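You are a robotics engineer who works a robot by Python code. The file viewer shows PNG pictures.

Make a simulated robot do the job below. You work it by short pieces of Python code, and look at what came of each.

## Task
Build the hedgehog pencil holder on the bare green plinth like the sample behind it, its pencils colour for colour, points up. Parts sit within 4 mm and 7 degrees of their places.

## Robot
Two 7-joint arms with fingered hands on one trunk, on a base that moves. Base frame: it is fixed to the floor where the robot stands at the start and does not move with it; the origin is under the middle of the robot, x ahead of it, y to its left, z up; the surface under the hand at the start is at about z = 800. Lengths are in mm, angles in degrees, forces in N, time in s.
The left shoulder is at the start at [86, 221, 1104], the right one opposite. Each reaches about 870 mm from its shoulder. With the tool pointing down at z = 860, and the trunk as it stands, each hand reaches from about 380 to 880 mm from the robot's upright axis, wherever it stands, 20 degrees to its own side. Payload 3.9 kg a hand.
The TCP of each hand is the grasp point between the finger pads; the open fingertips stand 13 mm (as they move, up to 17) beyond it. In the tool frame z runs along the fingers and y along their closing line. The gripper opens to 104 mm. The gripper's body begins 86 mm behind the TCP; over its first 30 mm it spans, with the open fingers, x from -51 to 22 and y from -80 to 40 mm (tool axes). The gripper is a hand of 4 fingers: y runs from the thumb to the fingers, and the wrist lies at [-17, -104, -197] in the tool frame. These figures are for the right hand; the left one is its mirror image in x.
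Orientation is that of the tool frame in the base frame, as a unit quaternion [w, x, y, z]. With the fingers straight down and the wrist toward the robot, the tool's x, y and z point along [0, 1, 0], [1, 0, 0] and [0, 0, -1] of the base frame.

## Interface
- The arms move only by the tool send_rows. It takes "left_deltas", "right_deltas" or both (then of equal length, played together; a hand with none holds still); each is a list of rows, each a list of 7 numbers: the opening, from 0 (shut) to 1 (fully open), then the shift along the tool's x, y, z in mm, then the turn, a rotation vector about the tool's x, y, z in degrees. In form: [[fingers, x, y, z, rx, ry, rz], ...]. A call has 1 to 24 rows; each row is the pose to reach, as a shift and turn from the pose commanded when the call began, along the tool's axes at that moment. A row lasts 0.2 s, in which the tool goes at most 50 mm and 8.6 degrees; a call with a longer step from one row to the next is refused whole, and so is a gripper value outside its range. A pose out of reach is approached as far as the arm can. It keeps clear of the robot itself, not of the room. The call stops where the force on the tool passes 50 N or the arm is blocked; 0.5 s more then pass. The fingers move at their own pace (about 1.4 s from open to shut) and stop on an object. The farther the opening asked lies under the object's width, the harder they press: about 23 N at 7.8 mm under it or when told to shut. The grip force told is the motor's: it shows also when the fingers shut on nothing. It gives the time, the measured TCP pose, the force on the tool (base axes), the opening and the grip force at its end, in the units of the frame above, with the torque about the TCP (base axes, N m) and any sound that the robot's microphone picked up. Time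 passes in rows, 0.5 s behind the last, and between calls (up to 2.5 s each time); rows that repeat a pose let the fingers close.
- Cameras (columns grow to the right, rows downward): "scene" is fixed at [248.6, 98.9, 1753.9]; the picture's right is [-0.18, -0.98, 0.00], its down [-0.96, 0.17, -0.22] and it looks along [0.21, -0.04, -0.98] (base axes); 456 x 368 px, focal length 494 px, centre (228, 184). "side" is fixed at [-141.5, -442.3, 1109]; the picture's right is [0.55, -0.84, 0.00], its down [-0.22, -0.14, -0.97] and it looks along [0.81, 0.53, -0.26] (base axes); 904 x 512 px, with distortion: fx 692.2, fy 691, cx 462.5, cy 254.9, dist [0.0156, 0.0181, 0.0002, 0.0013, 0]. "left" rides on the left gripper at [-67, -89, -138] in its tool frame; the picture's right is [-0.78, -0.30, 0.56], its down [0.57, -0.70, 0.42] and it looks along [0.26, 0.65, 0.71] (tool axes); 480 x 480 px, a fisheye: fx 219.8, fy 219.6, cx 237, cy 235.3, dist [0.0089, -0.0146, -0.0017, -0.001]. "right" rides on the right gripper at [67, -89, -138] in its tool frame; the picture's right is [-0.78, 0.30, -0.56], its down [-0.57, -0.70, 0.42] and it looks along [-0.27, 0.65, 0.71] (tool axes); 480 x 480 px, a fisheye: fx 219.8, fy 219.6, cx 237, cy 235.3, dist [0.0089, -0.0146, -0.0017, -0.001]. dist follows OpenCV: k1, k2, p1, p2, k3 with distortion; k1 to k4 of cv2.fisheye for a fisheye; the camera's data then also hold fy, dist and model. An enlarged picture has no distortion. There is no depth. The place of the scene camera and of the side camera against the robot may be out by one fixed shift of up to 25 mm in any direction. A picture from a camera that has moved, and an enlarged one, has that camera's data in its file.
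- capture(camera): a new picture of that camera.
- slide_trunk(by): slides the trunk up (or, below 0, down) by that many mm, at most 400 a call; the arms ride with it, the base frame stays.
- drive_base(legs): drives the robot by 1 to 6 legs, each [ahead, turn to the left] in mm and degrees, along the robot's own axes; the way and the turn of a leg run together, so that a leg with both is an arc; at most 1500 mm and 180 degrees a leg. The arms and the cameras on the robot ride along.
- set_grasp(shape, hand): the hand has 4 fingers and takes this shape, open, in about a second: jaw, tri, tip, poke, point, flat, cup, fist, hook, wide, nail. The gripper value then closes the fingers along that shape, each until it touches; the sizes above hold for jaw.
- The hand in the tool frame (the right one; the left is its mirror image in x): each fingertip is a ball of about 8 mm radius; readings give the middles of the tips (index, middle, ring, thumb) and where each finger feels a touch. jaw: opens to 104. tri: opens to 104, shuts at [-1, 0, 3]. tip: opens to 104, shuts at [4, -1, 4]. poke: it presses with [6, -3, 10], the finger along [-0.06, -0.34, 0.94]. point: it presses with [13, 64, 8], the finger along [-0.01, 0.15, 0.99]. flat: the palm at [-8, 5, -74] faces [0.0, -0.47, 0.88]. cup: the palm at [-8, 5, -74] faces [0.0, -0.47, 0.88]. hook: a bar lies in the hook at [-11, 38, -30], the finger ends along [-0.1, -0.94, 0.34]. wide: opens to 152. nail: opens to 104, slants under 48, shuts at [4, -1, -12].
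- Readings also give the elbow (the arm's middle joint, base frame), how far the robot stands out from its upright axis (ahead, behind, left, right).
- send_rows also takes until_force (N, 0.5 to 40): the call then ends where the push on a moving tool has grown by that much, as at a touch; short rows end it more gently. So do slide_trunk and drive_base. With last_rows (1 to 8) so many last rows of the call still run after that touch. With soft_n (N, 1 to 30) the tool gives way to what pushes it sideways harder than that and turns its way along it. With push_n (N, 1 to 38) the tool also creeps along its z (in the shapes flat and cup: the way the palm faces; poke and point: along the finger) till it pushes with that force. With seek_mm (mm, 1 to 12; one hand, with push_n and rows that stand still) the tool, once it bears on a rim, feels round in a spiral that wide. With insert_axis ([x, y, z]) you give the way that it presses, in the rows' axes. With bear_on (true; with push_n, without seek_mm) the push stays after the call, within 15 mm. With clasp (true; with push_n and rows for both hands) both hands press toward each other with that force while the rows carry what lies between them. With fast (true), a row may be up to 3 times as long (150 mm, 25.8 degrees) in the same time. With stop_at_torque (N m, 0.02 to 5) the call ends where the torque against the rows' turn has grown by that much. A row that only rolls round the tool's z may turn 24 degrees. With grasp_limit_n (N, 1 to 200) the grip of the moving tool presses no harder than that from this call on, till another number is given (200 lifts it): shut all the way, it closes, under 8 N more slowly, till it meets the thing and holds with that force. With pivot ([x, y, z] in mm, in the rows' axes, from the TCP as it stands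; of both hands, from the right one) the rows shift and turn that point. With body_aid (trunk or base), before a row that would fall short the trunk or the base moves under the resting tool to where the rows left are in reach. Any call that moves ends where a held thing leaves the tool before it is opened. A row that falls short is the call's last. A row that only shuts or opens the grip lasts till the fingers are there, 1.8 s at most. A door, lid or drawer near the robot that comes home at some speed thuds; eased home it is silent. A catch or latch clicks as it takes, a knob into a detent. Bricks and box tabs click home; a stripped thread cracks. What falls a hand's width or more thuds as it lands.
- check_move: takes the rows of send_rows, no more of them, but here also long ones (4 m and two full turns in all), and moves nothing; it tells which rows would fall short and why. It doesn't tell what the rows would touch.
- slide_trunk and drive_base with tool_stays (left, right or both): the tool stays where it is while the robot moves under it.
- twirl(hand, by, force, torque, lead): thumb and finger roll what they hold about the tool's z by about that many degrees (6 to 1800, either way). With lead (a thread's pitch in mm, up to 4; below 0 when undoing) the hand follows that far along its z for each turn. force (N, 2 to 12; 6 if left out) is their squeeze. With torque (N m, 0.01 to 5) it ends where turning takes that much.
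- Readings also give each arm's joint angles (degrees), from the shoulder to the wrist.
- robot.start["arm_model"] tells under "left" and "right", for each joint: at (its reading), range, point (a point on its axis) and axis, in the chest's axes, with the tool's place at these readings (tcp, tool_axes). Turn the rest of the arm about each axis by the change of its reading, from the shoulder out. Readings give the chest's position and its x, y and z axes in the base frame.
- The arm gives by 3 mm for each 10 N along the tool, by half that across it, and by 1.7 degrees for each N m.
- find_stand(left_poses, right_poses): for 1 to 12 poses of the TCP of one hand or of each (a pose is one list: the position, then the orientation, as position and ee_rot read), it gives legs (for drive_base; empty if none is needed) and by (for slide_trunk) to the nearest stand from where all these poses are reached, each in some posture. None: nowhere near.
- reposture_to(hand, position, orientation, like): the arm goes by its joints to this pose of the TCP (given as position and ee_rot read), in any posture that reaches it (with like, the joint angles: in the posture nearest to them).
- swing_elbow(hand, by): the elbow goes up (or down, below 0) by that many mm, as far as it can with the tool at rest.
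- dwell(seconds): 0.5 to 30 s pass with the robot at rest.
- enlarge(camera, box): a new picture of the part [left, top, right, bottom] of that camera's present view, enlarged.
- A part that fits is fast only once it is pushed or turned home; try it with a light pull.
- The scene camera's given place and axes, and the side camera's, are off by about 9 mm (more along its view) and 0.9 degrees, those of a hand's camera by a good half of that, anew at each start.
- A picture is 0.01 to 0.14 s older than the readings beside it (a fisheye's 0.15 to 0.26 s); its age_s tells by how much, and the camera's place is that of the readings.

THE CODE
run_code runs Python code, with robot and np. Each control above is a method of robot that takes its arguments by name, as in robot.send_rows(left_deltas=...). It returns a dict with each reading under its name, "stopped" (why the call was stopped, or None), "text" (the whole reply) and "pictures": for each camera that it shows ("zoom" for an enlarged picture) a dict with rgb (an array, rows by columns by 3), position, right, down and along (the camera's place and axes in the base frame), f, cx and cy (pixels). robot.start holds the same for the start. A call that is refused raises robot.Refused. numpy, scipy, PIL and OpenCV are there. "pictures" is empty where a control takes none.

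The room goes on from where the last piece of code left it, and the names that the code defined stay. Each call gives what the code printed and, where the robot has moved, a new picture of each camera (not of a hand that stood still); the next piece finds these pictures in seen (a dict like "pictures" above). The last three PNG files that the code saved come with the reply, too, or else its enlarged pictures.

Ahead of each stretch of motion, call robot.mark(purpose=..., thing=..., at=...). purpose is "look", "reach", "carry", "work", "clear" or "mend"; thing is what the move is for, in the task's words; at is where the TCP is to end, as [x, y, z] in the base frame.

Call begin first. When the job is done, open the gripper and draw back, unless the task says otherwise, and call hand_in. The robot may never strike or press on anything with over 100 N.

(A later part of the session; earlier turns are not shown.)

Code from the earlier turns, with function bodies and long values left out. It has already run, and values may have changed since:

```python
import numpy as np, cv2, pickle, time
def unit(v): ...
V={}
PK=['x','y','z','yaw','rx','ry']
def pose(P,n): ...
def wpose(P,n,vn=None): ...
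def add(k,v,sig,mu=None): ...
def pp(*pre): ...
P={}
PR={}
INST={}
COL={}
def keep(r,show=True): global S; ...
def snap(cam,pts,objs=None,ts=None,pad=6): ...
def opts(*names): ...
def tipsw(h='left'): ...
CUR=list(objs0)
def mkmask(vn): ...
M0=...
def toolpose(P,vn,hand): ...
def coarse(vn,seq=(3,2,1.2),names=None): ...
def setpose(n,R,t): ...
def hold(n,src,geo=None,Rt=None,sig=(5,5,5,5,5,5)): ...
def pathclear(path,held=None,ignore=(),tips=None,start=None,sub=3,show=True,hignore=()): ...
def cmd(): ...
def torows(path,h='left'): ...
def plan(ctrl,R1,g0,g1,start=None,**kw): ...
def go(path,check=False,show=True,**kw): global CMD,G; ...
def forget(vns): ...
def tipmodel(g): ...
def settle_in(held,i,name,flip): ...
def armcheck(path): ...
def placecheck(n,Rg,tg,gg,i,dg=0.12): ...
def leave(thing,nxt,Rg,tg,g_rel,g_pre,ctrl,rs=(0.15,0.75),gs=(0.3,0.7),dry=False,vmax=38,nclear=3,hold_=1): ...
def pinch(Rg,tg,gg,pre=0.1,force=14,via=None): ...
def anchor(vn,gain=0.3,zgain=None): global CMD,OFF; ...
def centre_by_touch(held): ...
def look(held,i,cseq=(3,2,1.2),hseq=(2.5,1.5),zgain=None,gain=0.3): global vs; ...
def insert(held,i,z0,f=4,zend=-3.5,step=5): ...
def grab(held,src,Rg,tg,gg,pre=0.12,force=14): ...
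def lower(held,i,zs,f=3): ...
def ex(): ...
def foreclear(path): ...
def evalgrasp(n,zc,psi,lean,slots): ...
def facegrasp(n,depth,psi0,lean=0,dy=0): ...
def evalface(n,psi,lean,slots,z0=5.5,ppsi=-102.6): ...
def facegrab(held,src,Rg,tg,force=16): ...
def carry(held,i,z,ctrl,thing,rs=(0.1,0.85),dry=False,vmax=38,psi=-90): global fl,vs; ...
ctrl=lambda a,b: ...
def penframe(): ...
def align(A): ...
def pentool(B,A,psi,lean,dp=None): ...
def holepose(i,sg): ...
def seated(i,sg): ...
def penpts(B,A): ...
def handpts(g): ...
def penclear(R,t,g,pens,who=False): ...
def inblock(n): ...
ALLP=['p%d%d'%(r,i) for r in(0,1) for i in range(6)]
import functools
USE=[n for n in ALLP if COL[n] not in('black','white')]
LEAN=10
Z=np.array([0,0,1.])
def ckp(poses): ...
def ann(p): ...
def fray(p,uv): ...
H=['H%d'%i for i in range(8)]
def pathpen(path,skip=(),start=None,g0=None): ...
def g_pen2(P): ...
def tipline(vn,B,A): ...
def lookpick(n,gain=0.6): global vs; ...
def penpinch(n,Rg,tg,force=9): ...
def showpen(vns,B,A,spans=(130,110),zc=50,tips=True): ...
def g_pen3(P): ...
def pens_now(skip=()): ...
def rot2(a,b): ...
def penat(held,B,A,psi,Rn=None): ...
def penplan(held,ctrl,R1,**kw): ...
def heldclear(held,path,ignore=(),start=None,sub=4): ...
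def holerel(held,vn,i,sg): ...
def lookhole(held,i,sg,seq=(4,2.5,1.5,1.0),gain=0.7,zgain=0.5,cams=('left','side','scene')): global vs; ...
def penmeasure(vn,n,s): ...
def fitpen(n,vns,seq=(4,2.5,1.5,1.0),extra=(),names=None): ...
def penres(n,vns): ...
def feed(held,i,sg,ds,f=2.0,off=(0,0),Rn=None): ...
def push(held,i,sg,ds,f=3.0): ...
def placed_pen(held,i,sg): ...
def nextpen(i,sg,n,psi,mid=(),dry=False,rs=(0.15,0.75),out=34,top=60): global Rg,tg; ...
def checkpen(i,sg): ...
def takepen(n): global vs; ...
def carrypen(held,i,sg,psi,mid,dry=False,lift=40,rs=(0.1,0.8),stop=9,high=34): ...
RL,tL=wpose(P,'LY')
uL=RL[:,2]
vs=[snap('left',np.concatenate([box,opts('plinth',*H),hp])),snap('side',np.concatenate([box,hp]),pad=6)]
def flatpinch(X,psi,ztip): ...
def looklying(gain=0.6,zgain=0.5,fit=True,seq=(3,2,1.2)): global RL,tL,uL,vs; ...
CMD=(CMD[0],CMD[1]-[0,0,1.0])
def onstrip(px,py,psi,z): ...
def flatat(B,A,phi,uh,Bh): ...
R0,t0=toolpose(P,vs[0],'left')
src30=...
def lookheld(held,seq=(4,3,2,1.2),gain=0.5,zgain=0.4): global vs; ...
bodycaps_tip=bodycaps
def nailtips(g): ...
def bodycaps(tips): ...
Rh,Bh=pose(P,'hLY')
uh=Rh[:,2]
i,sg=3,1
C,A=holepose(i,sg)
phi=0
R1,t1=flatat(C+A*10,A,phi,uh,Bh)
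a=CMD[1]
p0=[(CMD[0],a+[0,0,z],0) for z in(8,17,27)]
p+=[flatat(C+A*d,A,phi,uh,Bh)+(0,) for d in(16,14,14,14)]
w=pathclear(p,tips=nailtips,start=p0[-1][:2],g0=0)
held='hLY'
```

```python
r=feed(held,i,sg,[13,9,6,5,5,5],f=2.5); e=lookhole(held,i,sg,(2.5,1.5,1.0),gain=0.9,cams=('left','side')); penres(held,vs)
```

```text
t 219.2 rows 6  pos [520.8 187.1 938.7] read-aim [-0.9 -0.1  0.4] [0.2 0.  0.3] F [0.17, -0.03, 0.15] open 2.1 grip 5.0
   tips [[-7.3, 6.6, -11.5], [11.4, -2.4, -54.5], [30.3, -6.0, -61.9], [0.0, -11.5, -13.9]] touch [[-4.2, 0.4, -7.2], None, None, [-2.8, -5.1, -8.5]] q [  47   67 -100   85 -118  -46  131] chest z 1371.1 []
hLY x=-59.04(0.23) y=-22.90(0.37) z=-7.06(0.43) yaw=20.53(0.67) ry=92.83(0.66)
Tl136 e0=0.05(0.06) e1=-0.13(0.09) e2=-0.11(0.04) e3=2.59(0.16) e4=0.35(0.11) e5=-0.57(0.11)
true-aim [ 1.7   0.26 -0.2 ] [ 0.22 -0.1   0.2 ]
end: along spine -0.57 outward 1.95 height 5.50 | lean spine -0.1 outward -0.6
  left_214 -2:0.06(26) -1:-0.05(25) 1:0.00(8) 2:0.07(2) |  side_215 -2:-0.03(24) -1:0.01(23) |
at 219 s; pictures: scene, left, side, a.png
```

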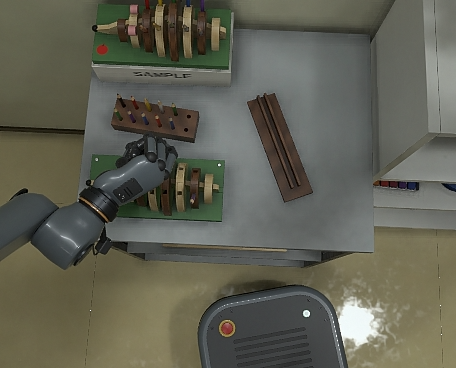

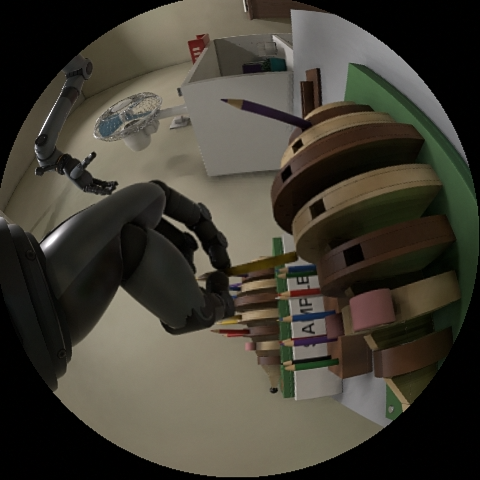

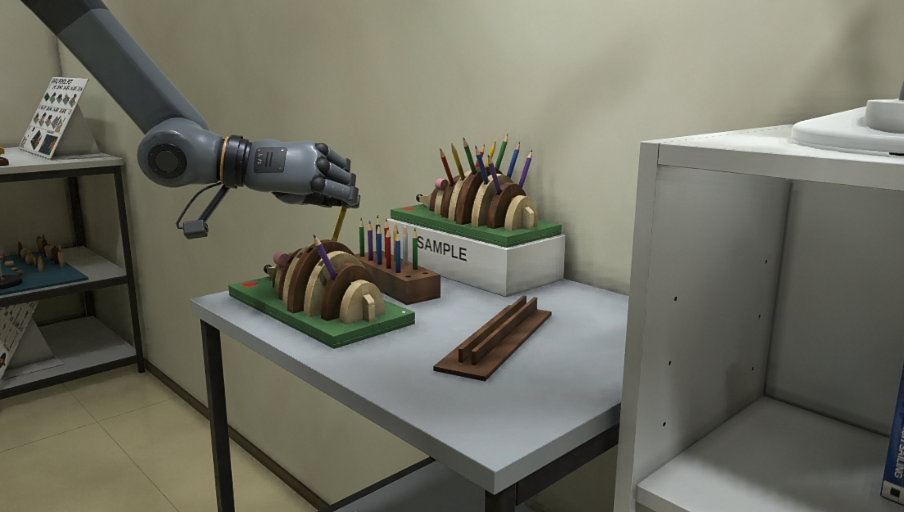

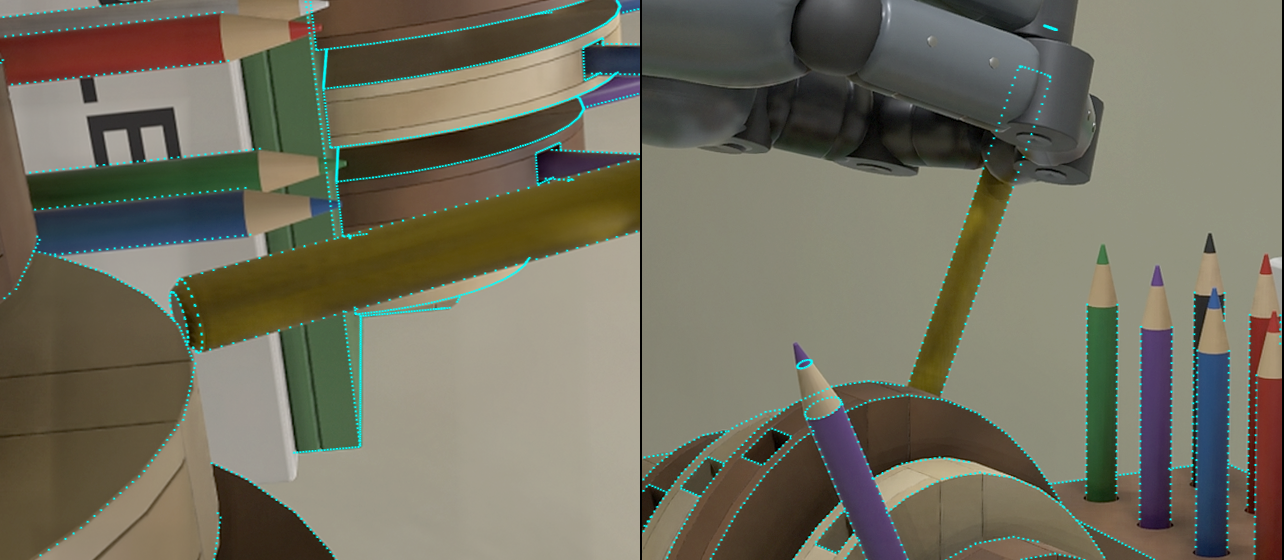

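```python
r=feed(held,i,sg,[4.8,3.5,1.5,-0.5,-2.5,-4.5,-4.5],f=2.0,off=(0,-0.5)); e=lookhole(held,i,sg,(2.5,1.5,1.0),gain=0.5,cams=('left','side')); penres(held,vs)
```

```text
t 220.8 rows 7  pos [515.9 188.2 929.9] read-aim [-1.8  0.2  0.3] [-0.2  0.  -0. ] F [0.2, 1.0, 0.4] open 2.1 grip 4.8
   tips [[-7.3, 6.6, -11.5], [11.4, -2.4, -54.5], [30.3, -6.0, -61.9], [0.0, -11.5, -13.9]] touch [[-4.2, -0.1, -7.4], None, None, [-2.8, -4.8, -8.6]] q [  46   66 -100   84 -118  -46  131] chest z 1371.1 []
hLY x=-59.53(0.99) y=-23.19(0.54) z=-7.21(0.82) yaw=20.62(0.86) ry=92.63(1.32)
Tl138 e0=0.02(0.06) e1=-0.12(0.09) e2=0.03(0.04) e3=2.86(0.15) e4=0.07(0.10) e5=0.23(0.11)
true-aim [1.09 0.22 0.53] [-0.15 -0.1   0.02]
end: along spine -0.39 outward 0.20 height -4.20 | lean spine -0.0 outward 0.1
  left_216 -2:0.03(23) -1:-0.05(22) 2:-0.03(3) |  side_217 -2:-0.03(18) -1:0.01(17) |
at 221 s; pictures: scene, left, side, a.png
```

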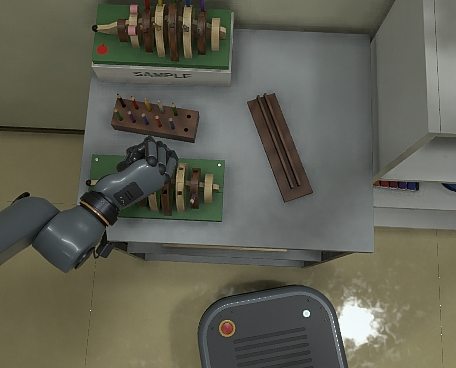

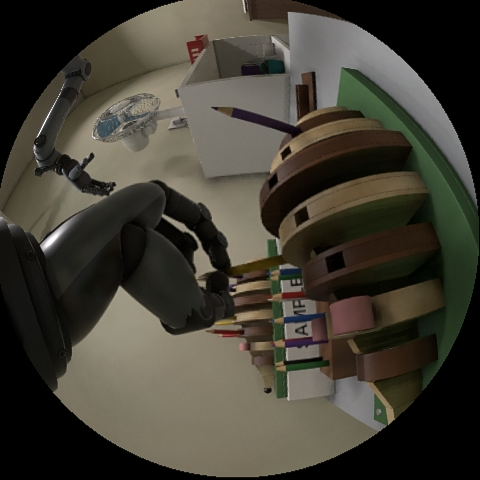

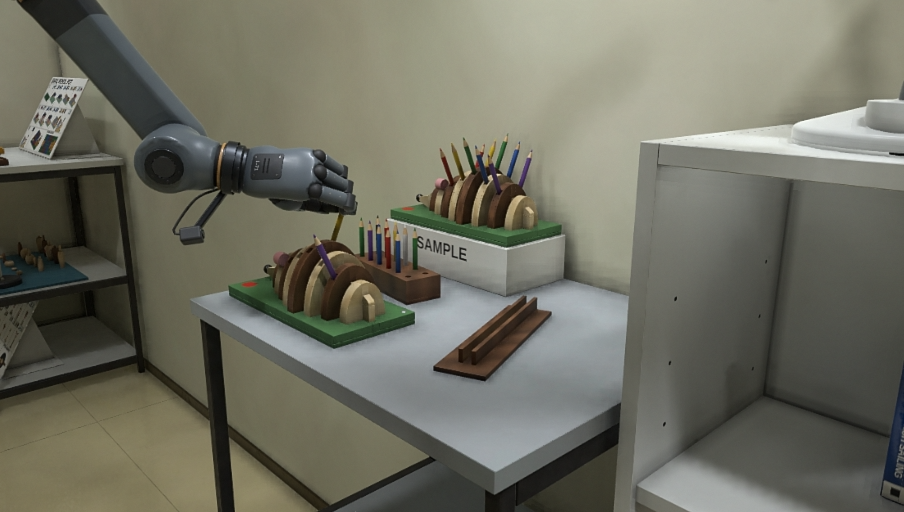

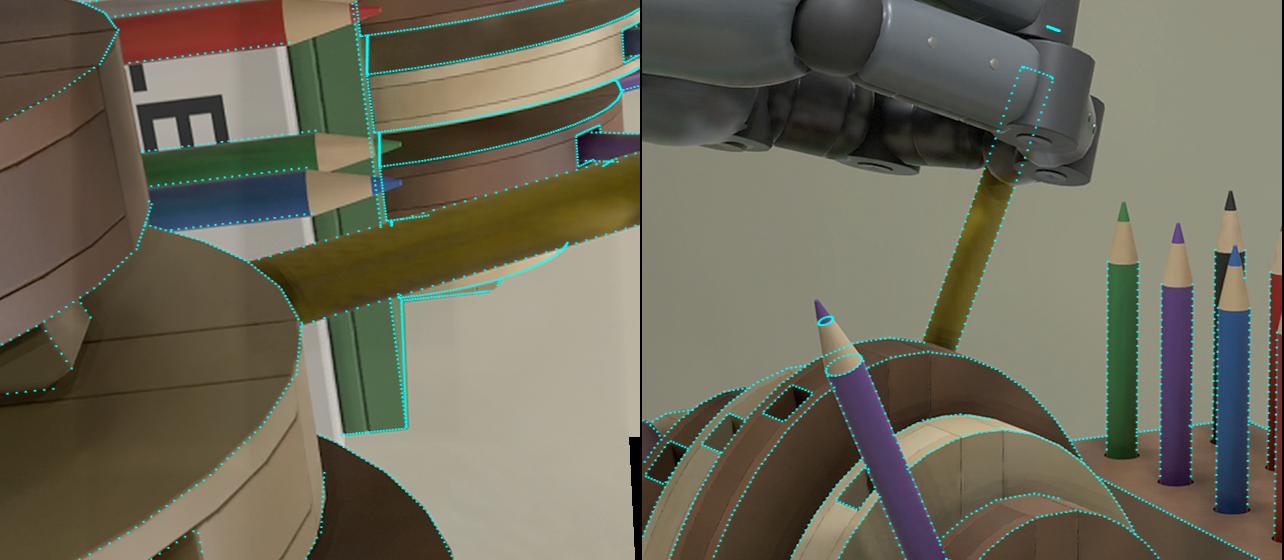

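```python
r=push(held,i,sg,[-7.5,-12,-16.5,-20.5,-23.5,-25.5,-26]); e=lookhole(held,i,sg,(2.5,1.5,1.0),gain=0.3,cams=('left','side')); penres(held,vs)
```

```text
t 222.5 rows 7  pos [507.  190.3 908.7] read-aim [-2.8  0.5 -1.6] [-0.1  0.1 -0. ] F [-0.1, 0.5, -0.1] open 2.1 grip 4.5
   tips [[-7.3, 6.6, -11.5], [11.4, -2.4, -54.5], [30.3, -6.0, -61.9], [0.0, -11.5, -13.9]] touch [[-3.9, 0.5, -7.4], None, None, [-3.3, -5.3, -8.9]] q [  44   64 -100   81 -119  -48  130] chest z 1371.1 []
hLY x=-58.95(1.78) y=-23.35(1.03) z=-7.68(2.55) yaw=21.24(1.86) ry=91.65(3.37)
Tl140 e0=0.02(0.05) e1=-0.20(0.09) e2=0.05(0.04) e3=2.25(0.11) e4=-0.27(0.08) e5=2.07(0.10)
true-aim [-0.51  0.2   0.45] [-0.08 -0.13  0.02]
end: along spine -0.38 outward -1.18 height -25.34 | lean spine 0.6 outward 1.0
  left_218 -2:0.09(10) -1:-0.03(11) 2:-0.03(7) |  side_219 -2:-0.03(6) -1:-0.03(5) |
at 223 s; pictures: scene, left, side, a.png
```

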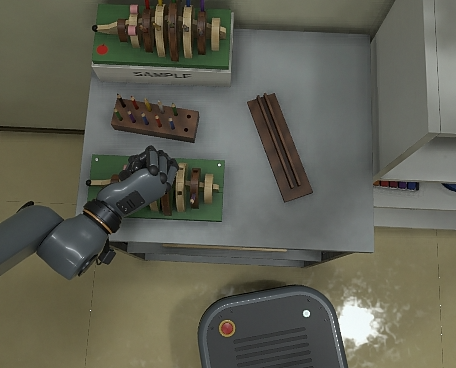

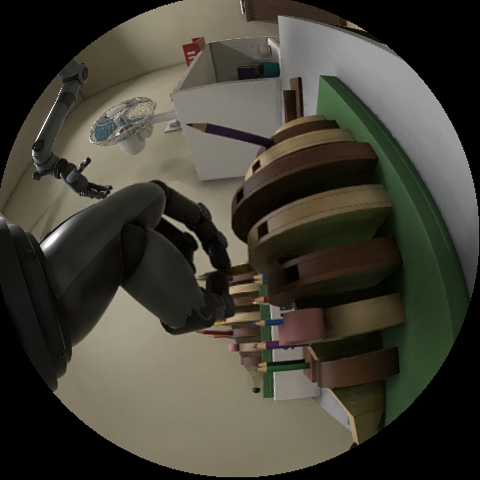

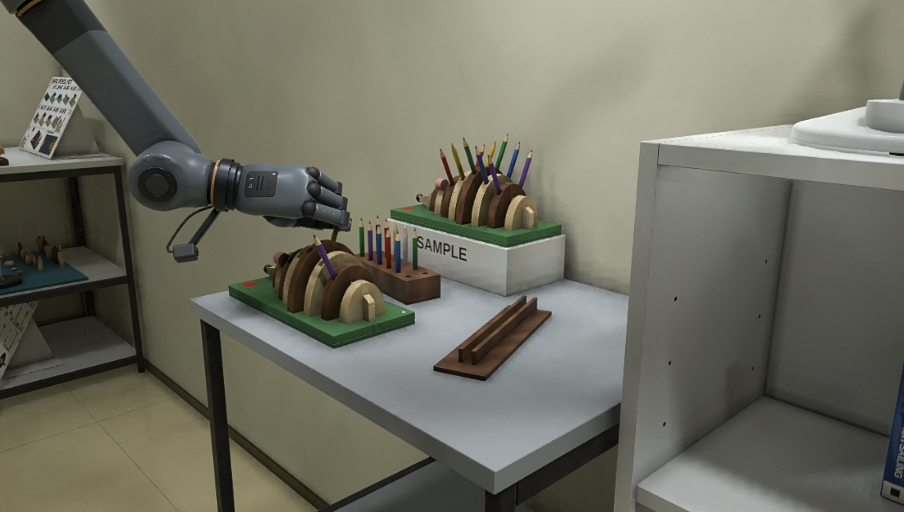

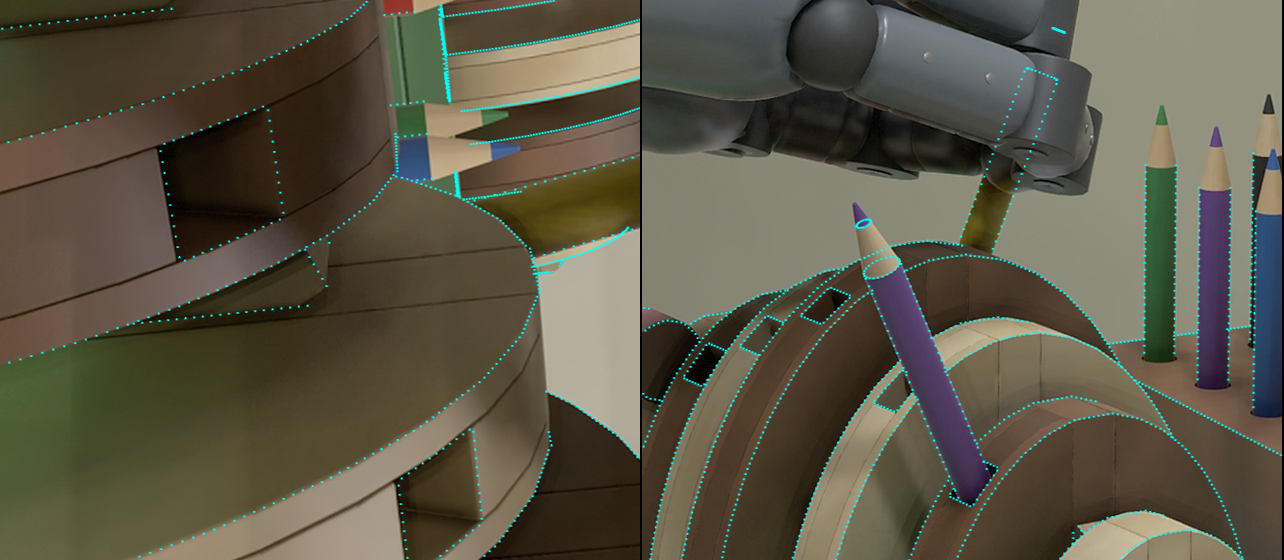

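```python
placed_pen('hLY',3,1); DP=22.0
src31='''
def bodycaps_tip(tips):
    tips=np.array(tips,float); A=np.array; ix=tips[0]; th=tips[3]
    dip=A([ix[0]-1,ix[1]*.85+12.3,-11.]); pip=A([ix[0]*.5-7,ix[1]*.5+29,-36.]); mcp=A([-13,32,-79.])
    ip=A([th[0],th[1]*.8-13.,-14.]); mp=A([-1,th[1]*.3-31,-47.]); tb=A([-2,-40,-100.])
    caps=[(ix,ix*.5+dip*.5,7.5,'indextip'),(dip,pip,9.,'index'),(pip,mcp,10.,'indexbase'),(th,th*.5+ip*.5,8.5,'thumbtip'),(ip,mp,10.,'thumb'),(mp,mp+A([0,0,-5.]),13.,'thumbMP'),(mp+A([0,0,-22.]),tb,19.,'thumbbase')]
    for i,x,z,nm in((1,11,-33,'middle'),(2,31,-39,'ring')):
        k=A([x,29.,z]); d=A([x,5.,z-3]); caps+=[(tips[i],d,8.,nm+'tip'),(d,k,9.,nm),(k,A([x,32,-77.]),10.,nm+'base')]
    caps+=[(A([-4,22,-88.]),A([0,-60,-150.]),18.,'palm'),(A([32,22,-88.]),A([22,-60,-150.]),18.,'palm'),(A([17,-65,-145.]),A([17,-104,-197.]),48.,'wrist'),(A([-82,-105,-155.]),A([-30,-75,-150.]),24.,'cam')]
    return caps
def penframe():
    T=tipmodel(0.03); m=(T[0]+T[3])/2+[-0.4,0.2,0]; Y=unit(T[0]-T[3]); Zt=unit(np.array([0,0,1.])-Y*Y[2]); return m,np.array([np.cross(Y,Zt),Y,Zt]).T
'''
exec(src31); open('lib31.py','w').write(src31)
REM=tuple(k for k in ALLP if k in CUR); PS=np.arange(-75,26,5); CL={}
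for n in REM:
    B,A=inblock(n)
    for ps in PS:
        R,t=pentool(B,Z,ps,LEAN)
        for k in REM:
            if k!=n: CL[n,ps,k]=penclear(R,t,0.12,[inblock(k)]) if np.linalg.norm(inblock(k)[0]-B)<70 else 40
@functools.lru_cache(None)
def best(rem):
    todo=[n for n in rem if n in USE]
    if not todo: return (0,())
    out=None
    for n in todo:
        rest=tuple(k for k in rem if k!=n)
        cost,ps,c=min((max(0,9-c)**2+abs(ps+25)*0.04,ps,c) for ps in PS for c in[min(CL[n,ps,k] for k in rest)])
        b=best(rest); cand=(b[0]+cost,((n,COL[n],int(ps),round(float(c),1)),)+b[1])
        if out is None or cand[0]<out[0]: out=cand
    return out
print(best(REM))
rem=list(REM)
for n in('p14','p04','p03','p12','p02','p11','p01','p00'):
    rem.remove(n); print(n,[(int(ps),round(float(min(CL[n,ps,k] for k in rem)))) for ps in PS if min(CL[n,ps,k] for k in rem)>3])
for sg in(-1,1):
    for i in (2,3,4,5,6):
        pens=[seated(j,s) for j in range(2,7) for s in(-1,1) if (j,s)!=(i,sg)]; print(i,sg,[(ps,int(round(penclear(*pentool(*seated(i,sg),ps,LEAN),0.14,pens)))) for ps in(-50,-40,-30,-20,-10,0)])
```

```text
(np.float64(30.78641162942582), (('p14', 'green', 15, 7.5), ('p04', 'blue', -25, 12.3), ('p03', 'red', -70, 7.1), ('p12', 'yellow', 5, 5.2), ('p02', 'blue', -25, 12.4), ('p11', 'red', 15, 7.5), ('p01', 'purple', -25, 12.5), ('p00', 'green', -75, 10.0)))
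p14 [(0, 4), (5, 5), (10, 6), (15, 7), (20, 7), (25, 5)]
p04 [(-75, 6), (-70, 7), (-65, 8), (-60, 9), (-55, 11), (-50, 12), (-45, 13), (-40, 14), (-35, 14), (-30, 13), (-25, 12), (-20, 12), (-15, 10), (-10, 8), (-5, 7), (0, 5), (5, 4)]
p03 [(-75, 6), (-70, 7), (-65, 6), (-60, 4)]
p12 [(0, 4), (5, 5), (10, 5)]
p02 [(-50, 4), (-45, 5), (-40, 7), (-35, 9), (-30, 11), (-25, 12), (-20, 12), (-15, 10), (-10, 8), (-5, 7), (0, 5), (5, 4)]
p11 [(0, 4), (5, 5), (10, 6), (15, 8), (20, 7), (25, 5)]
p01 [(-75, 6), (-70, 7), (-65, 8), (-60, 9), (-55, 11), (-50, 12), (-45, 13), (-40, 14), (-35, 14), (-30, 13), (-25, 13), (-20, 12), (-15, 10), (-10, 9), (-5, 7), (0, 6), (5, 4)]
p00 [(-75, 10), (-70, 8), (-65, 6), (-60, 4), (10, 3), (15, 5), (20, 7), (25, 9)]
2 -1 [(-50, 7), (-40, 11), (-30, 14), (-20, 17), (-10, 18), (0, 14)]
3 -1 [(-50, 5), (-40, 9), (-30, 13), (-20, 15), (-10, 18), (0, 15)]
4 -1 [(-50, 7), (-40, 9), (-30, 12), (-20, 15), (-10, 14), (0, 11)]
5 -1 [(-50, 9), (-40, 9), (-30, 9), (-20, 8), (-10, 6), (0, 3)]
6 -1 [(-50, 9), (-40, 8), (-30, 8), (-20, 7), (-10, 5), (0, 3)]
2 1 [(-50, 14), (-40, 16), (-30, 18), (-20, 15), (-10, 11), (0, 7)]
3 1 [(-50, 12), (-40, 15), (-30, 17), (-20, 15), (-10, 11), (0, 7)]
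4 1 [(-50, 9), (-40, 12), (-30, 14), (-20, 16), (-10, 14), (0, 11)]
5 1 [(-50, 8), (-40, 10), (-30, 9), (-20, 9), (-10, 8), (0, 7)]
6 1 [(-50, 8), (-40, 10), (-30, 8), (-20, 8), (-10, 8), (0, 7)]
at 223 s; pictures: none, as the robot has not moved
```

```python
i,sg=3,1; A=holepose(i,sg)[1]; a=CMD[1]; R0=CMD[0]; n='p14'; Rg,tg=pentool(inblock(n)[0],Z,14,LEAN)
p0=[(R0,a,0.16),(R0,a+A*8,0.16),(R0,a+A*24,0.16),(R0,a+A*44,0.16)]
b=np.array([552.,160,985]); p=plan([a+A*68,b+[-8,8,4],b],Rg,0.16,0.6,start=p0[-1][:2],rs=(0.1,1),gs=(0.5,1),wmax=8.4)
def tm(g): return nailtips(g) if g<0.46 else tipmodel(g)
pathclear(p0[1:],tips=tm,start=p0[0][:2],g0=0.16); pathclear(p+[(Rg,b,1.0)],tips=tm,start=p0[-1][:2],g0=0.16); print(len(p))
gs_=[0.86,0.72,0.58,0.45,0.34,0.26,0.2,0.16,0.13]
q=plan([b+[25,-12,-8],tg+[0,0,60],tg+[0,0,26]],Rg,0,0,start=(Rg,b),vmax=17); print(len(q))
p2=[(R,t,gs_[min(k,8)]) for k,(R,t,g) in enumerate(q)]+[(Rg,tg+[0,0,z],0.13) for z in(17,12,12)]
pathclear(p2+[(Rg,tg,0.13)],tips=tipmodel,start=(Rg,b),g0=1.0,ignore=(n,)); pathpen(p2+[(Rg,tg,0.13)],(n,),start=(Rg,b),g0=1.0)
print(robot.check_move(left_deltas=torows(p0+p+[(Rg,tg,0.13)]))['text'])
print([(np.round(x[1]).astype(int).tolist(),round(float(x[2]),2)) for x in p0+p+p2])
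```

```text
clearance: thumbtip-Q3f 5.8 (row 1), thumb-H2 23.2 (row 0), index-H4 24.3 (row 0), thumbbase-H3 38.1 (row 0), cam-table 55.4 (row 0), wrist-H1 68.6 (row 0)
clearance: thumbtip-Q3f 23.8 (row 0), cam-Q6n 73.3 (row 5), indextip-p03 80.9 (row 16), index-x_p3n 82.6 (row 17), indextip-p13 83.7 (row 17), indextip-p12 84.2 (row 17)
17
8
clearance: thumbtip-p04 7.8 (row 9), indextip-p13 9.8 (row 11), ring-p03 20.9 (row 11), indexbase-x_p4n 55.8 (row 5), indexbase-x_p3n 57.3 (row 5), indexbase-x_s4 58.8 (row 11)
hand to pencils (7.2, 'thumbtip', 11)
every row is in reach
left fingertips at the last pose, as now bent (base frame): [[603.0, 140.0, 889.0], [584.0, 142.0, 933.0], [571.0, 154.0, 942.0], [584.0, 136.0, 890.0]]
[([510, 190, 911], 0.16), ([513, 189, 918], 0.16), ([519, 188, 932], 0.16), ([527, 186, 951], 0.16), ([530, 185, 957], 0.16), ([531, 184, 961], 0.16), ([533, 183, 964], 0.16), ([534, 182, 967], 0.16), ([535, 181, 969], 0.16), ([536, 180, 971], 0.16), ([537, 178, 973], 0.16), ([538, 177, 975], 0.19), ([540, 176, 977], 0.23), ([541, 174, 979], 0.27), ([542, 173, 980], 0.31), ([543, 171, 982], 0.36), ([545, 169, 983], 0.4), ([546, 167, 985], 0.46), ([549, 164, 986], 0.51), ([551, 161, 985], 0.57), ([552, 160, 985], 0.6), ([558, 157, 982], 0.86), ([569, 153, 975], 0.72), ([578, 150, 963], 0.58), ([586, 148, 950], 0.45), ([591, 147, 935], 0.34), ([595, 146, 921], 0.26), ([596, 146, 910], 0.2), ([596, 146, 904], 0.16), ([596, 146, 895], 0.13), ([596, 146, 890], 0.13), ([596, 146, 890], 0.13)]
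at 223 s; pictures: scene, side
```

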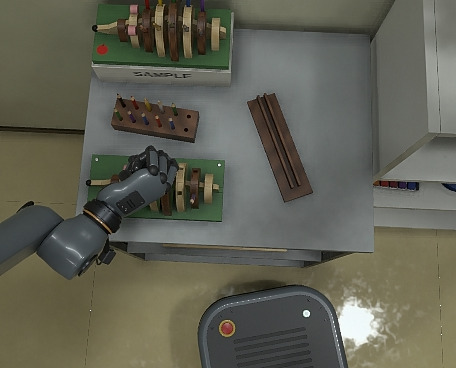

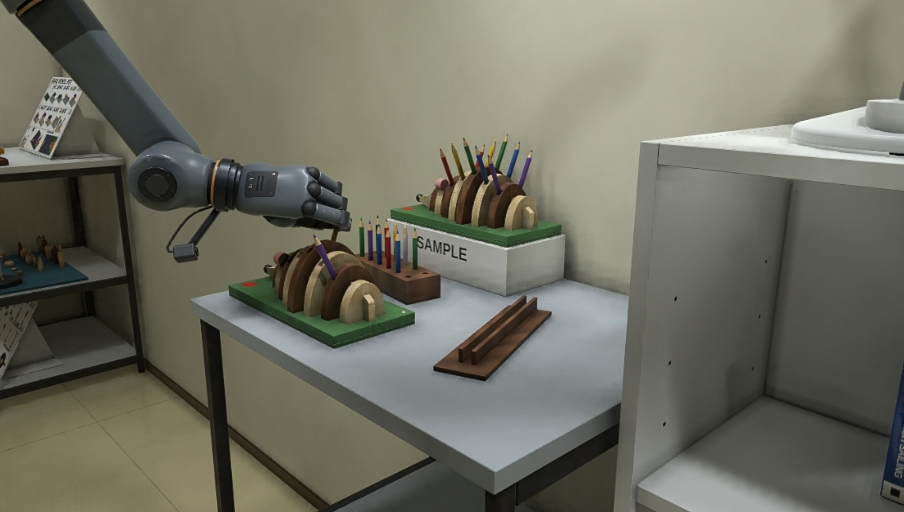

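```python
b=np.array([572.,152,966]); p=plan([a+A*66,b+[-18,12,16],b],Rg,0.16,0.6,start=p0[-1][:2],rs=(0.04,1),gs=(0.6,1),wmax=8.4)
w=pathclear(p+[(Rg,b,1.0)],tips=tm,start=p0[-1][:2],g0=0.16); assert w>15
assert robot.check_move(left_deltas=torows(p0+p))['text'].startswith('every row')
robot.mark(purpose='clear',thing='yellow pencil',at=[float(x) for x in p0[-1][1]])
r=go(p0)
if not r['stopped']:
    robot.mark(purpose='reach',thing='green pencil',at=[float(x) for x in tg])
    r=go(p)
    if not r['stopped']:
        r=robot.set_grasp(shape='tip',hand='left'); keep(r,False); G=1.0
        q=plan([b+[14,-4,-10],tg+[0,0,52],tg+[0,0,28]],Rg,0,0,start=(Rg,b),vmax=12)
        p2=[(R,t,gs_[min(k,8)]) for k,(R,t,g) in enumerate(q)]+[(Rg,tg+[0,0,z],g) for z,g in((21,0.16),(16,0.13),(13,0.13),(13,0.13))]
        print([(np.round(x[1]).astype(int).tolist(),round(float(x[2]),2)) for x in p2])
        if pathpen(p2,(n,),g0=1.0)>6:
            r=go(p2,check=True); lookpick(n); checkpen(3,1)
```

```text
clearance: thumbtip-Q3f 23.2 (row 0), indexbase-x_p3n 60.9 (row 17), indextip-p13 61.5 (row 16), index-x_p2n 63.6 (row 17), thumbtip-p04 65.5 (row 16), indextip-p12 66.7 (row 17)
t 224.6 rows 4  pos [523.4 185.6 951.6] read-aim [-3.6 -0.4  0.8] [-0.1  0.1 -0. ] F [0.8, -0.2, 0.0] open 16.3 grip 0.1
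   tips [[-8.9, 15.0, -12.8], [11.4, -3.6, -46.1], [29.8, -7.5, -54.6], [0.0, -16.8, -12.8]] touch None q [  48   69 -100   88 -118  -44  131] chest z 1371.1 []
t 228.5 rows 17  pos [569.1 152.1 964.3] read-aim [-2.9  0.1 -1.7] [-0.1  0.2 -0.2] F [-0.3, -0.4, -0.3] open 61.2 grip 0.0
   tips [[-9.9, 37.9, -1.4], [11.4, -3.6, -46.1], [29.8, -7.5, -54.6], [0.1, -38.2, -3.6]] touch None q [ 33  32 -61  95   2 -96  94] chest z 1368.5 []
[([576, 151, 963], 0.86), ([582, 149, 956], 0.72), ([587, 148, 947], 0.58), ([591, 147, 937], 0.45), ([594, 146, 927], 0.34), ([596, 146, 917], 0.26), ([596, 146, 910], 0.2), ([596, 146, 906], 0.16), ([596, 146, 899], 0.16), ([596, 146, 894], 0.13), ([596, 146, 891], 0.13), ([596, 146, 891], 0.13)]
hand to pencils (7.7, 'thumbtip', 10)
t 232.7 rows 12  pos [594.1 143.8 889.7] read-aim [-2.4 -2.  -1.4] [ 0.   0.2 -0.3] F [0.2, 0.0, -0.4] open 11.6 grip 0.2
   tips [[-8.2, 13.2, 3.7], [11.4, -3.6, -46.1], [30.7, -7.5, -53.7], [0.2, -14.9, 3.2]] touch None q [ 35  25 -66  77   1 -85  98] chest z 1369.5 []
Tl142 e0=0.10(0.05) e1=0.09(0.06) e2=0.08(0.04) e3=-0.15(0.07) e4=0.90(0.08) e5=-0.33(0.14)
true-aim [-2.54 -1.06 -1.72] [ 0.1   0.27 -0.21]
pinch middle - pencil axis: across 0.14 along -3.17 | below tip 10.7 | tip gap 29.3
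end: along spine -0.02 outward 1.05 height -29.05 | lean spine -0.3 outward 0.1
  side_222 -2:-0.00(18) -1:-0.00(18) 2:-0.03(7) 3:-0.00(7) |  scene_223 -2:-0.01(24) -1:0.01(24) 2:-0.11(7) 3:0.22(7) |
at 233 s; pictures: scene, left, side, a.png, b.png
```

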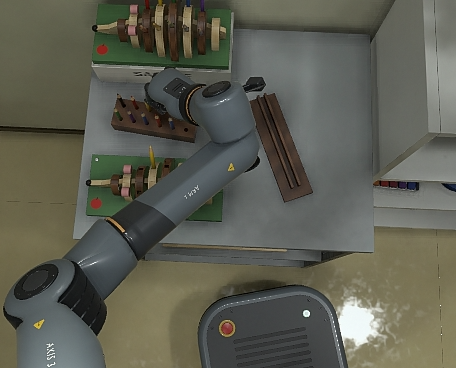

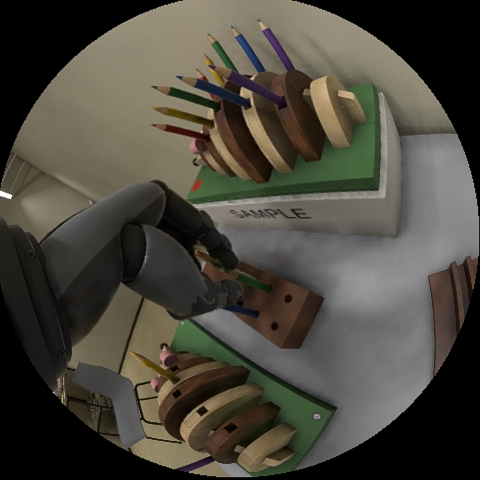

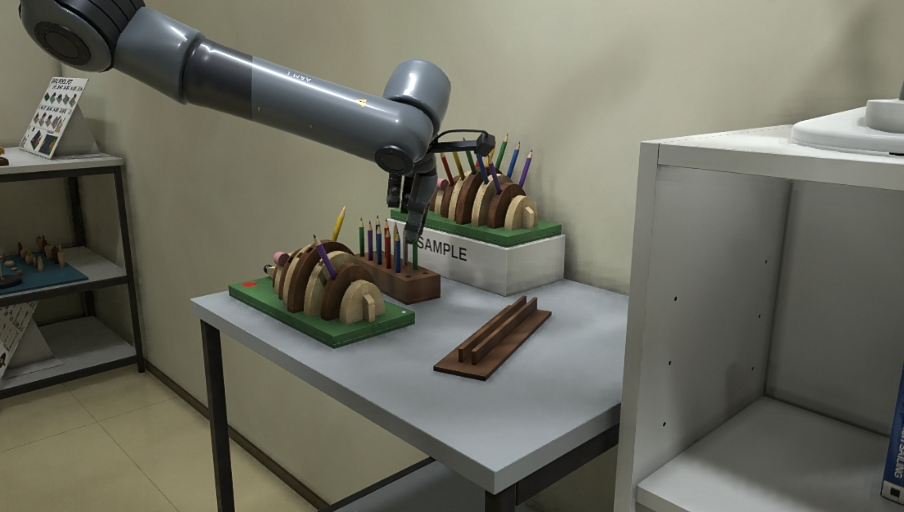

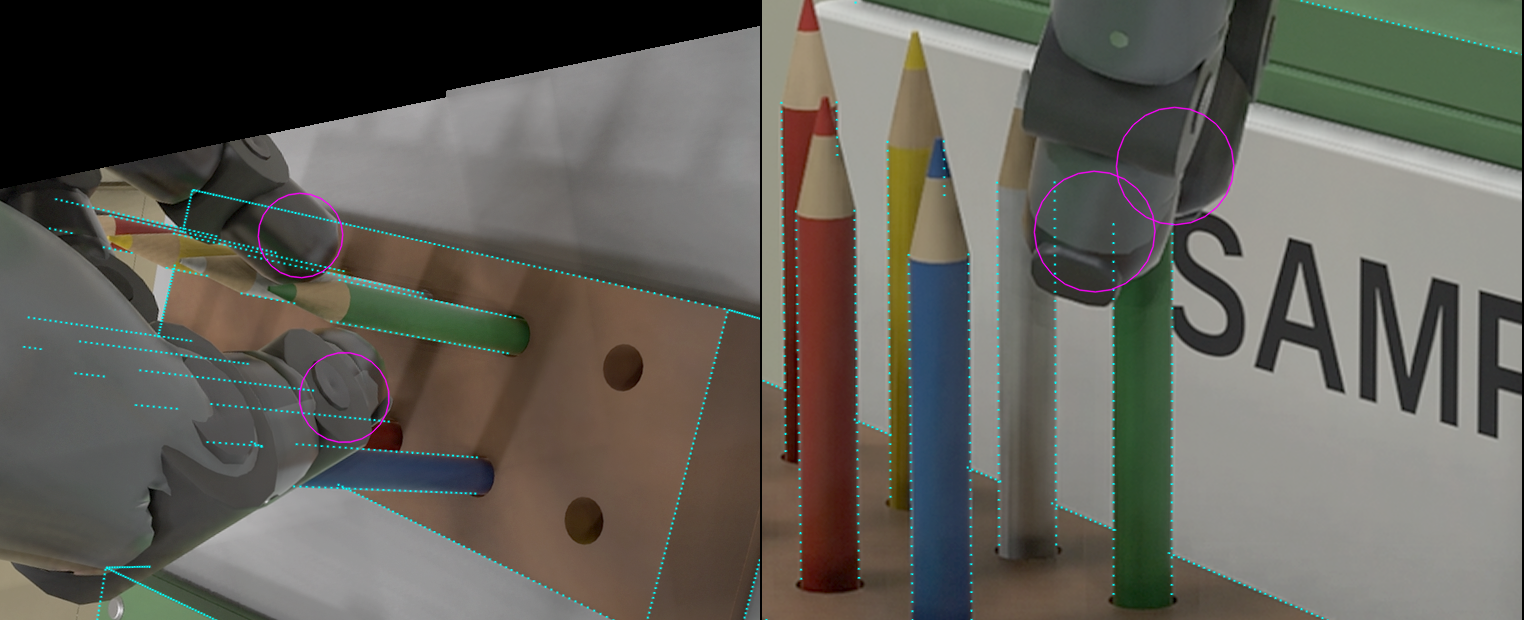

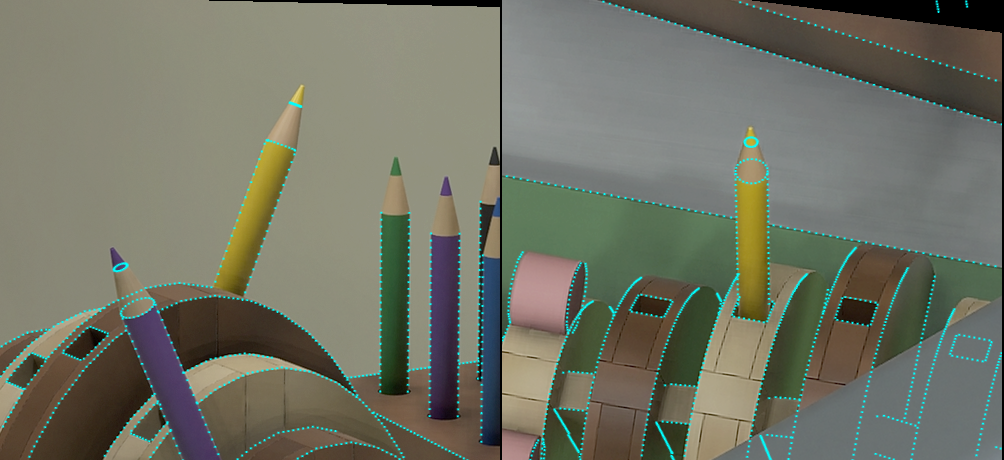

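```python
anchor(vs[0],0.75,0.6)
src32='''
def down(n):
    r=go([(Rg,tg+[0,0,z],G) for z in(7.5,2.5,0,0,0)]); lookpick(n,0.0)
    R,t=toolpose(P,vs[0],'left'); B,A=inblock(n); q=R.T@(B+A*(P['pe.L']-DP)-t); print('pencil in tool',np.round(q,2),'wanted',np.round(penframe()[0],2))
'''
exec(src32); open('lib32.py','w').write(src32); down(n)
```

```text
true-aim [-1.02 -0.43 -1.03] [ 0.04  0.11 -0.09]
t 233.8 rows 5  pos [595.4 146.  878. ] read-aim [-1.1  0.2 -0.1] [ 0.   0.2 -0.2] F [-0.09, -0.28, -0.22] open 12.6 grip 0.1
   tips [[-8.2, 13.2, 3.7], [11.4, -3.6, -46.1], [30.7, -7.5, -53.7], [0.2, -14.9, 3.2]] touch None q [ 35  24 -66  74   1 -83  99] chest z 1369.5 []
Tl143 e0=0.09(0.05) e1=0.06(0.06) e2=-0.01(0.04) e3=1.19(0.06) e4=0.00(0.08) e5=-0.46(0.15)
true-aim [ 0.1   0.24 -0.55] [ 0.11  0.23 -0.2 ]
pinch middle - pencil axis: across -0.24 along -0.21 | below tip 22.5 | tip gap 29.3
pencil in tool [-4.22 -0.66  2.91] wanted [-4.1  -0.7   3.49]
at 234 s; pictures: scene, left, side, a.png
```

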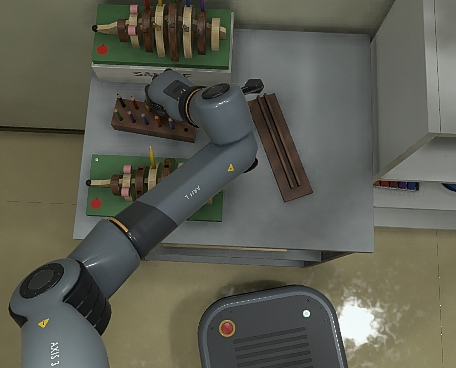

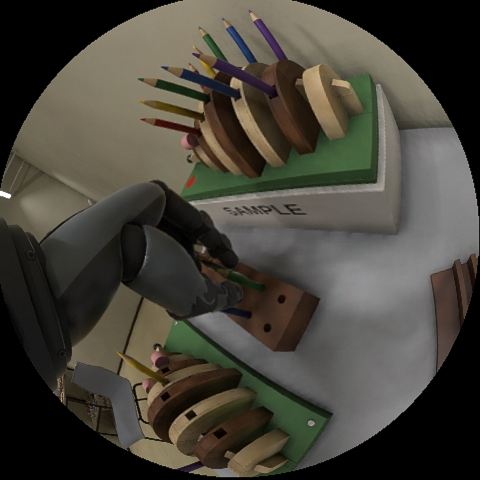

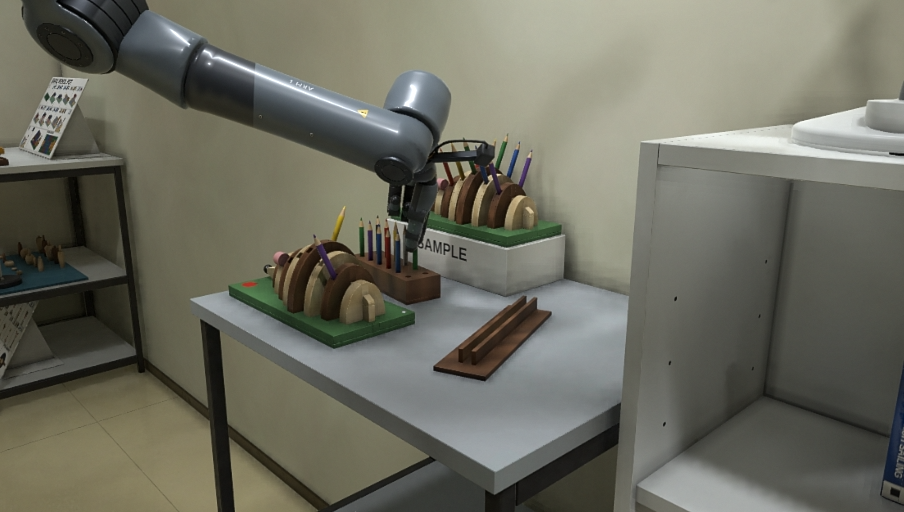

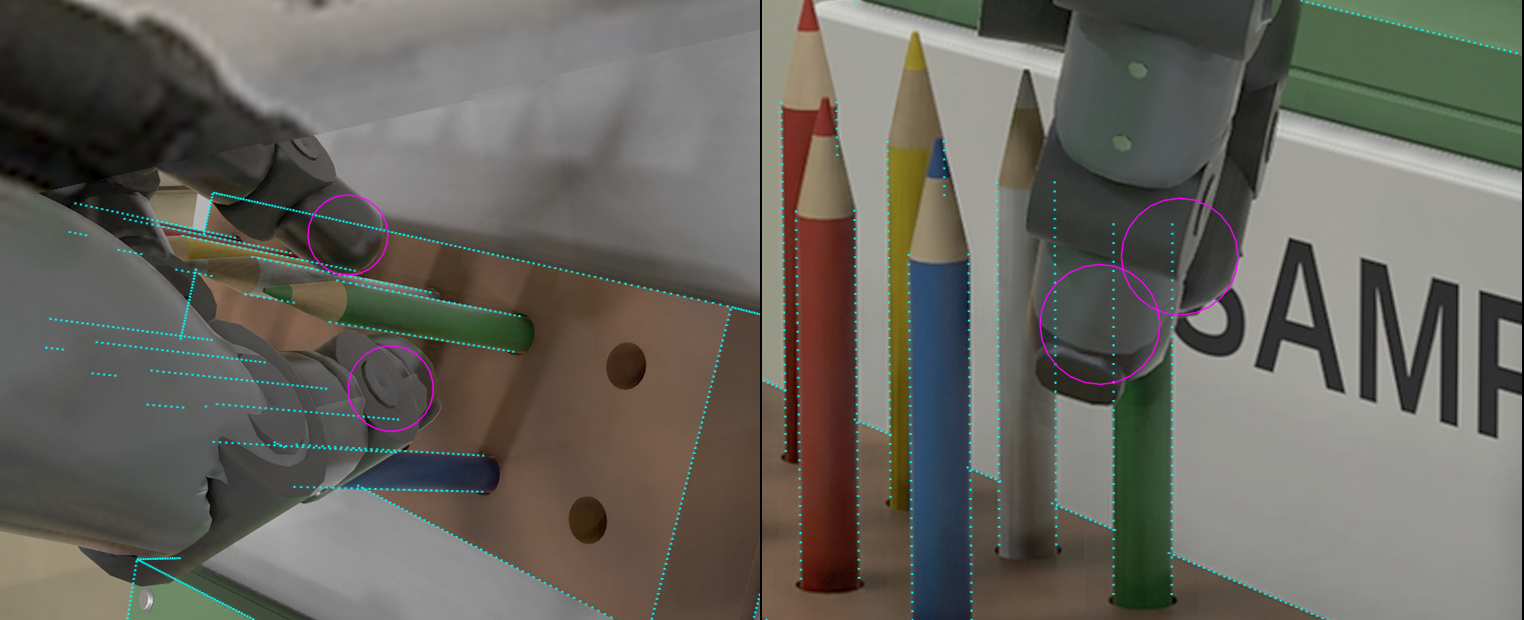

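```python
src33='''
def pinchq():
    T=S.get('left_touch'); F=np.array(S['left_fingertips'])
    if not(T and T[0] and T[3]): print('NO TOUCH',T); return None
    a=unit(np.array(T[0])-F[0]); b=unit(np.array(T[3])-F[3]); X=penframe()[1][:,0]; Y=unit(F[0]-F[3]); X=unit(np.cross(Y,[0,0,1.]))
    an=np.degrees(np.arcsin([a@X,b@X])); print('touch angles toward +x: index %.0f thumb %.0f mean %.0f | gap %.1f'%(*an,an.mean(),np.linalg.norm(F[0]-F[3]))); return an.mean()
def shut(n,force=5,shift=None):
    global vs
    t=CMD[1] if shift is None else shift
    r=go([(CMD[0],t,G)]*(shift is not None)+[(CMD[0],t,0.0)]*3,grasp_limit_n=force); m=pinchq()
    forget(vs); near=[k for k in ALLP if k in CUR and k!=n]; o=np.concatenate([opts(n),[inblock(n)[0]+Z*92]])
    vs=[snap('left',np.concatenate([o,opts('block',*near,'H4','H5','H6','H3')])),snap('side',np.concatenate([o,tipsw()[[0,3]]]),pad=14)]
    for vn in vs: mkmask(vn)
    coarse(vs[0],(4,2.5,1.5,1.0),['block','plinth']+near+H[2:7]); anchor(vs[0],0.4,0.4)
    R0,t0=toolpose(P,vs[0],'left'); R,t=wpose(P,n); h='h'+n; hold(h,n,geo=g_pen3,sig=(0.6,0.6,0.5,0,2,2)); setpose(h,R0.T@R,R0.T@(t+[0,0,0.2]-t0))
    for vn in vs: V[vn].objs=list(CUR)
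    fitpen(h,vs,(2.5,1.5,1.0)); penres(h,vs); Rh,th=pose(P,h); print('pencil in tool',np.round(th+Rh[:,2]*((3.5-th[2])/Rh[2,2]),2)); R,t=wpose(P,h,vs[0]); print('lean',np.round(np.degrees(R[:2,2]),1))
    for k,s in zip(PK,(3,3,1.0,0,4,4)): PR[h+'.'+k]=(P[h+'.'+k],s)
    showpen(vs,t,R[:,2],(90,90),62); return m
'''
exec(src33); open('lib33.py','w').write(src33); shut(n)
C,A=holepose(4,-1); carrypen('hp14',4,-1,-20,[[0,-14,95],[530,140,945],C+A*55+[25,-12,0]],dry=True)
```

```text
t 235.3 rows 3  pos [595.5 145.9 878. ] read-aim [-1.   0.1  0.1] [ 0.   0.2 -0.2] F [0.0, 0.04, 0.02] open 0.1 grip 4.7
   tips [[-6.6, 4.5, 4.8], [10.7, -3.1, -51.8], [29.6, -6.9, -61.5], [0.6, -8.1, 2.4]] touch [[-6.1, 3.6, 4.5], None, None, [-1.3, -2.7, 3.2]] q [ 35  24 -66  74   1 -83  99] chest z 1369.5 []
touch angles toward +x: index -1 thumb 10 mean 5 | gap 14.7
true-aim [-0.36 -0.01 -0.71] [ 0.1   0.22 -0.22]
  left_226 -2:-0.02(13) -1:-0.12(15) 2:0.03(5) 3:-0.11(4) |  side_227 -2:-0.07(14) -1:-0.04(14) |
pencil in tool [-3.93  0.97  3.5 ]
lean [0.6 0.9]
pencil to: H4 8.4 (row 11), block 14.5 (row 0), p04 17.1 (row 2), p13 21.0 (row 0), Q3f 36.8 (row 5)
hand to pencils (8.2, 'thumbtip', 0)
hand to pencils (39.4, 'thumb', 1)
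clearance: thumbtip-block 32.0 (row 0), indextip-H4 32.5 (row 18), indexbase-x_s4 51.3 (row 0), index-splinth 52.5 (row 0), indexbase-x_p4n 54.1 (row 3), indexbase-x_p3n 59.0 (row 3)
rows 17 every row is in reach

[[599, 143, 813], [599, 143, 826], [599, 143, 847], [598, 139, 861], [591, 135, 888], [572, 135, 912], [548, 139, 927], [524, 145, 936], [497, 154, 941], [467, 164, 941], [439, 176, 933], [427, 183, 918], [429, 183, 907], [431, 183, 902], [432, 183, 900], [432, 183, 900], [432, 183, 900]]
at 235 s; pictures: scene, left, side, a.png
```

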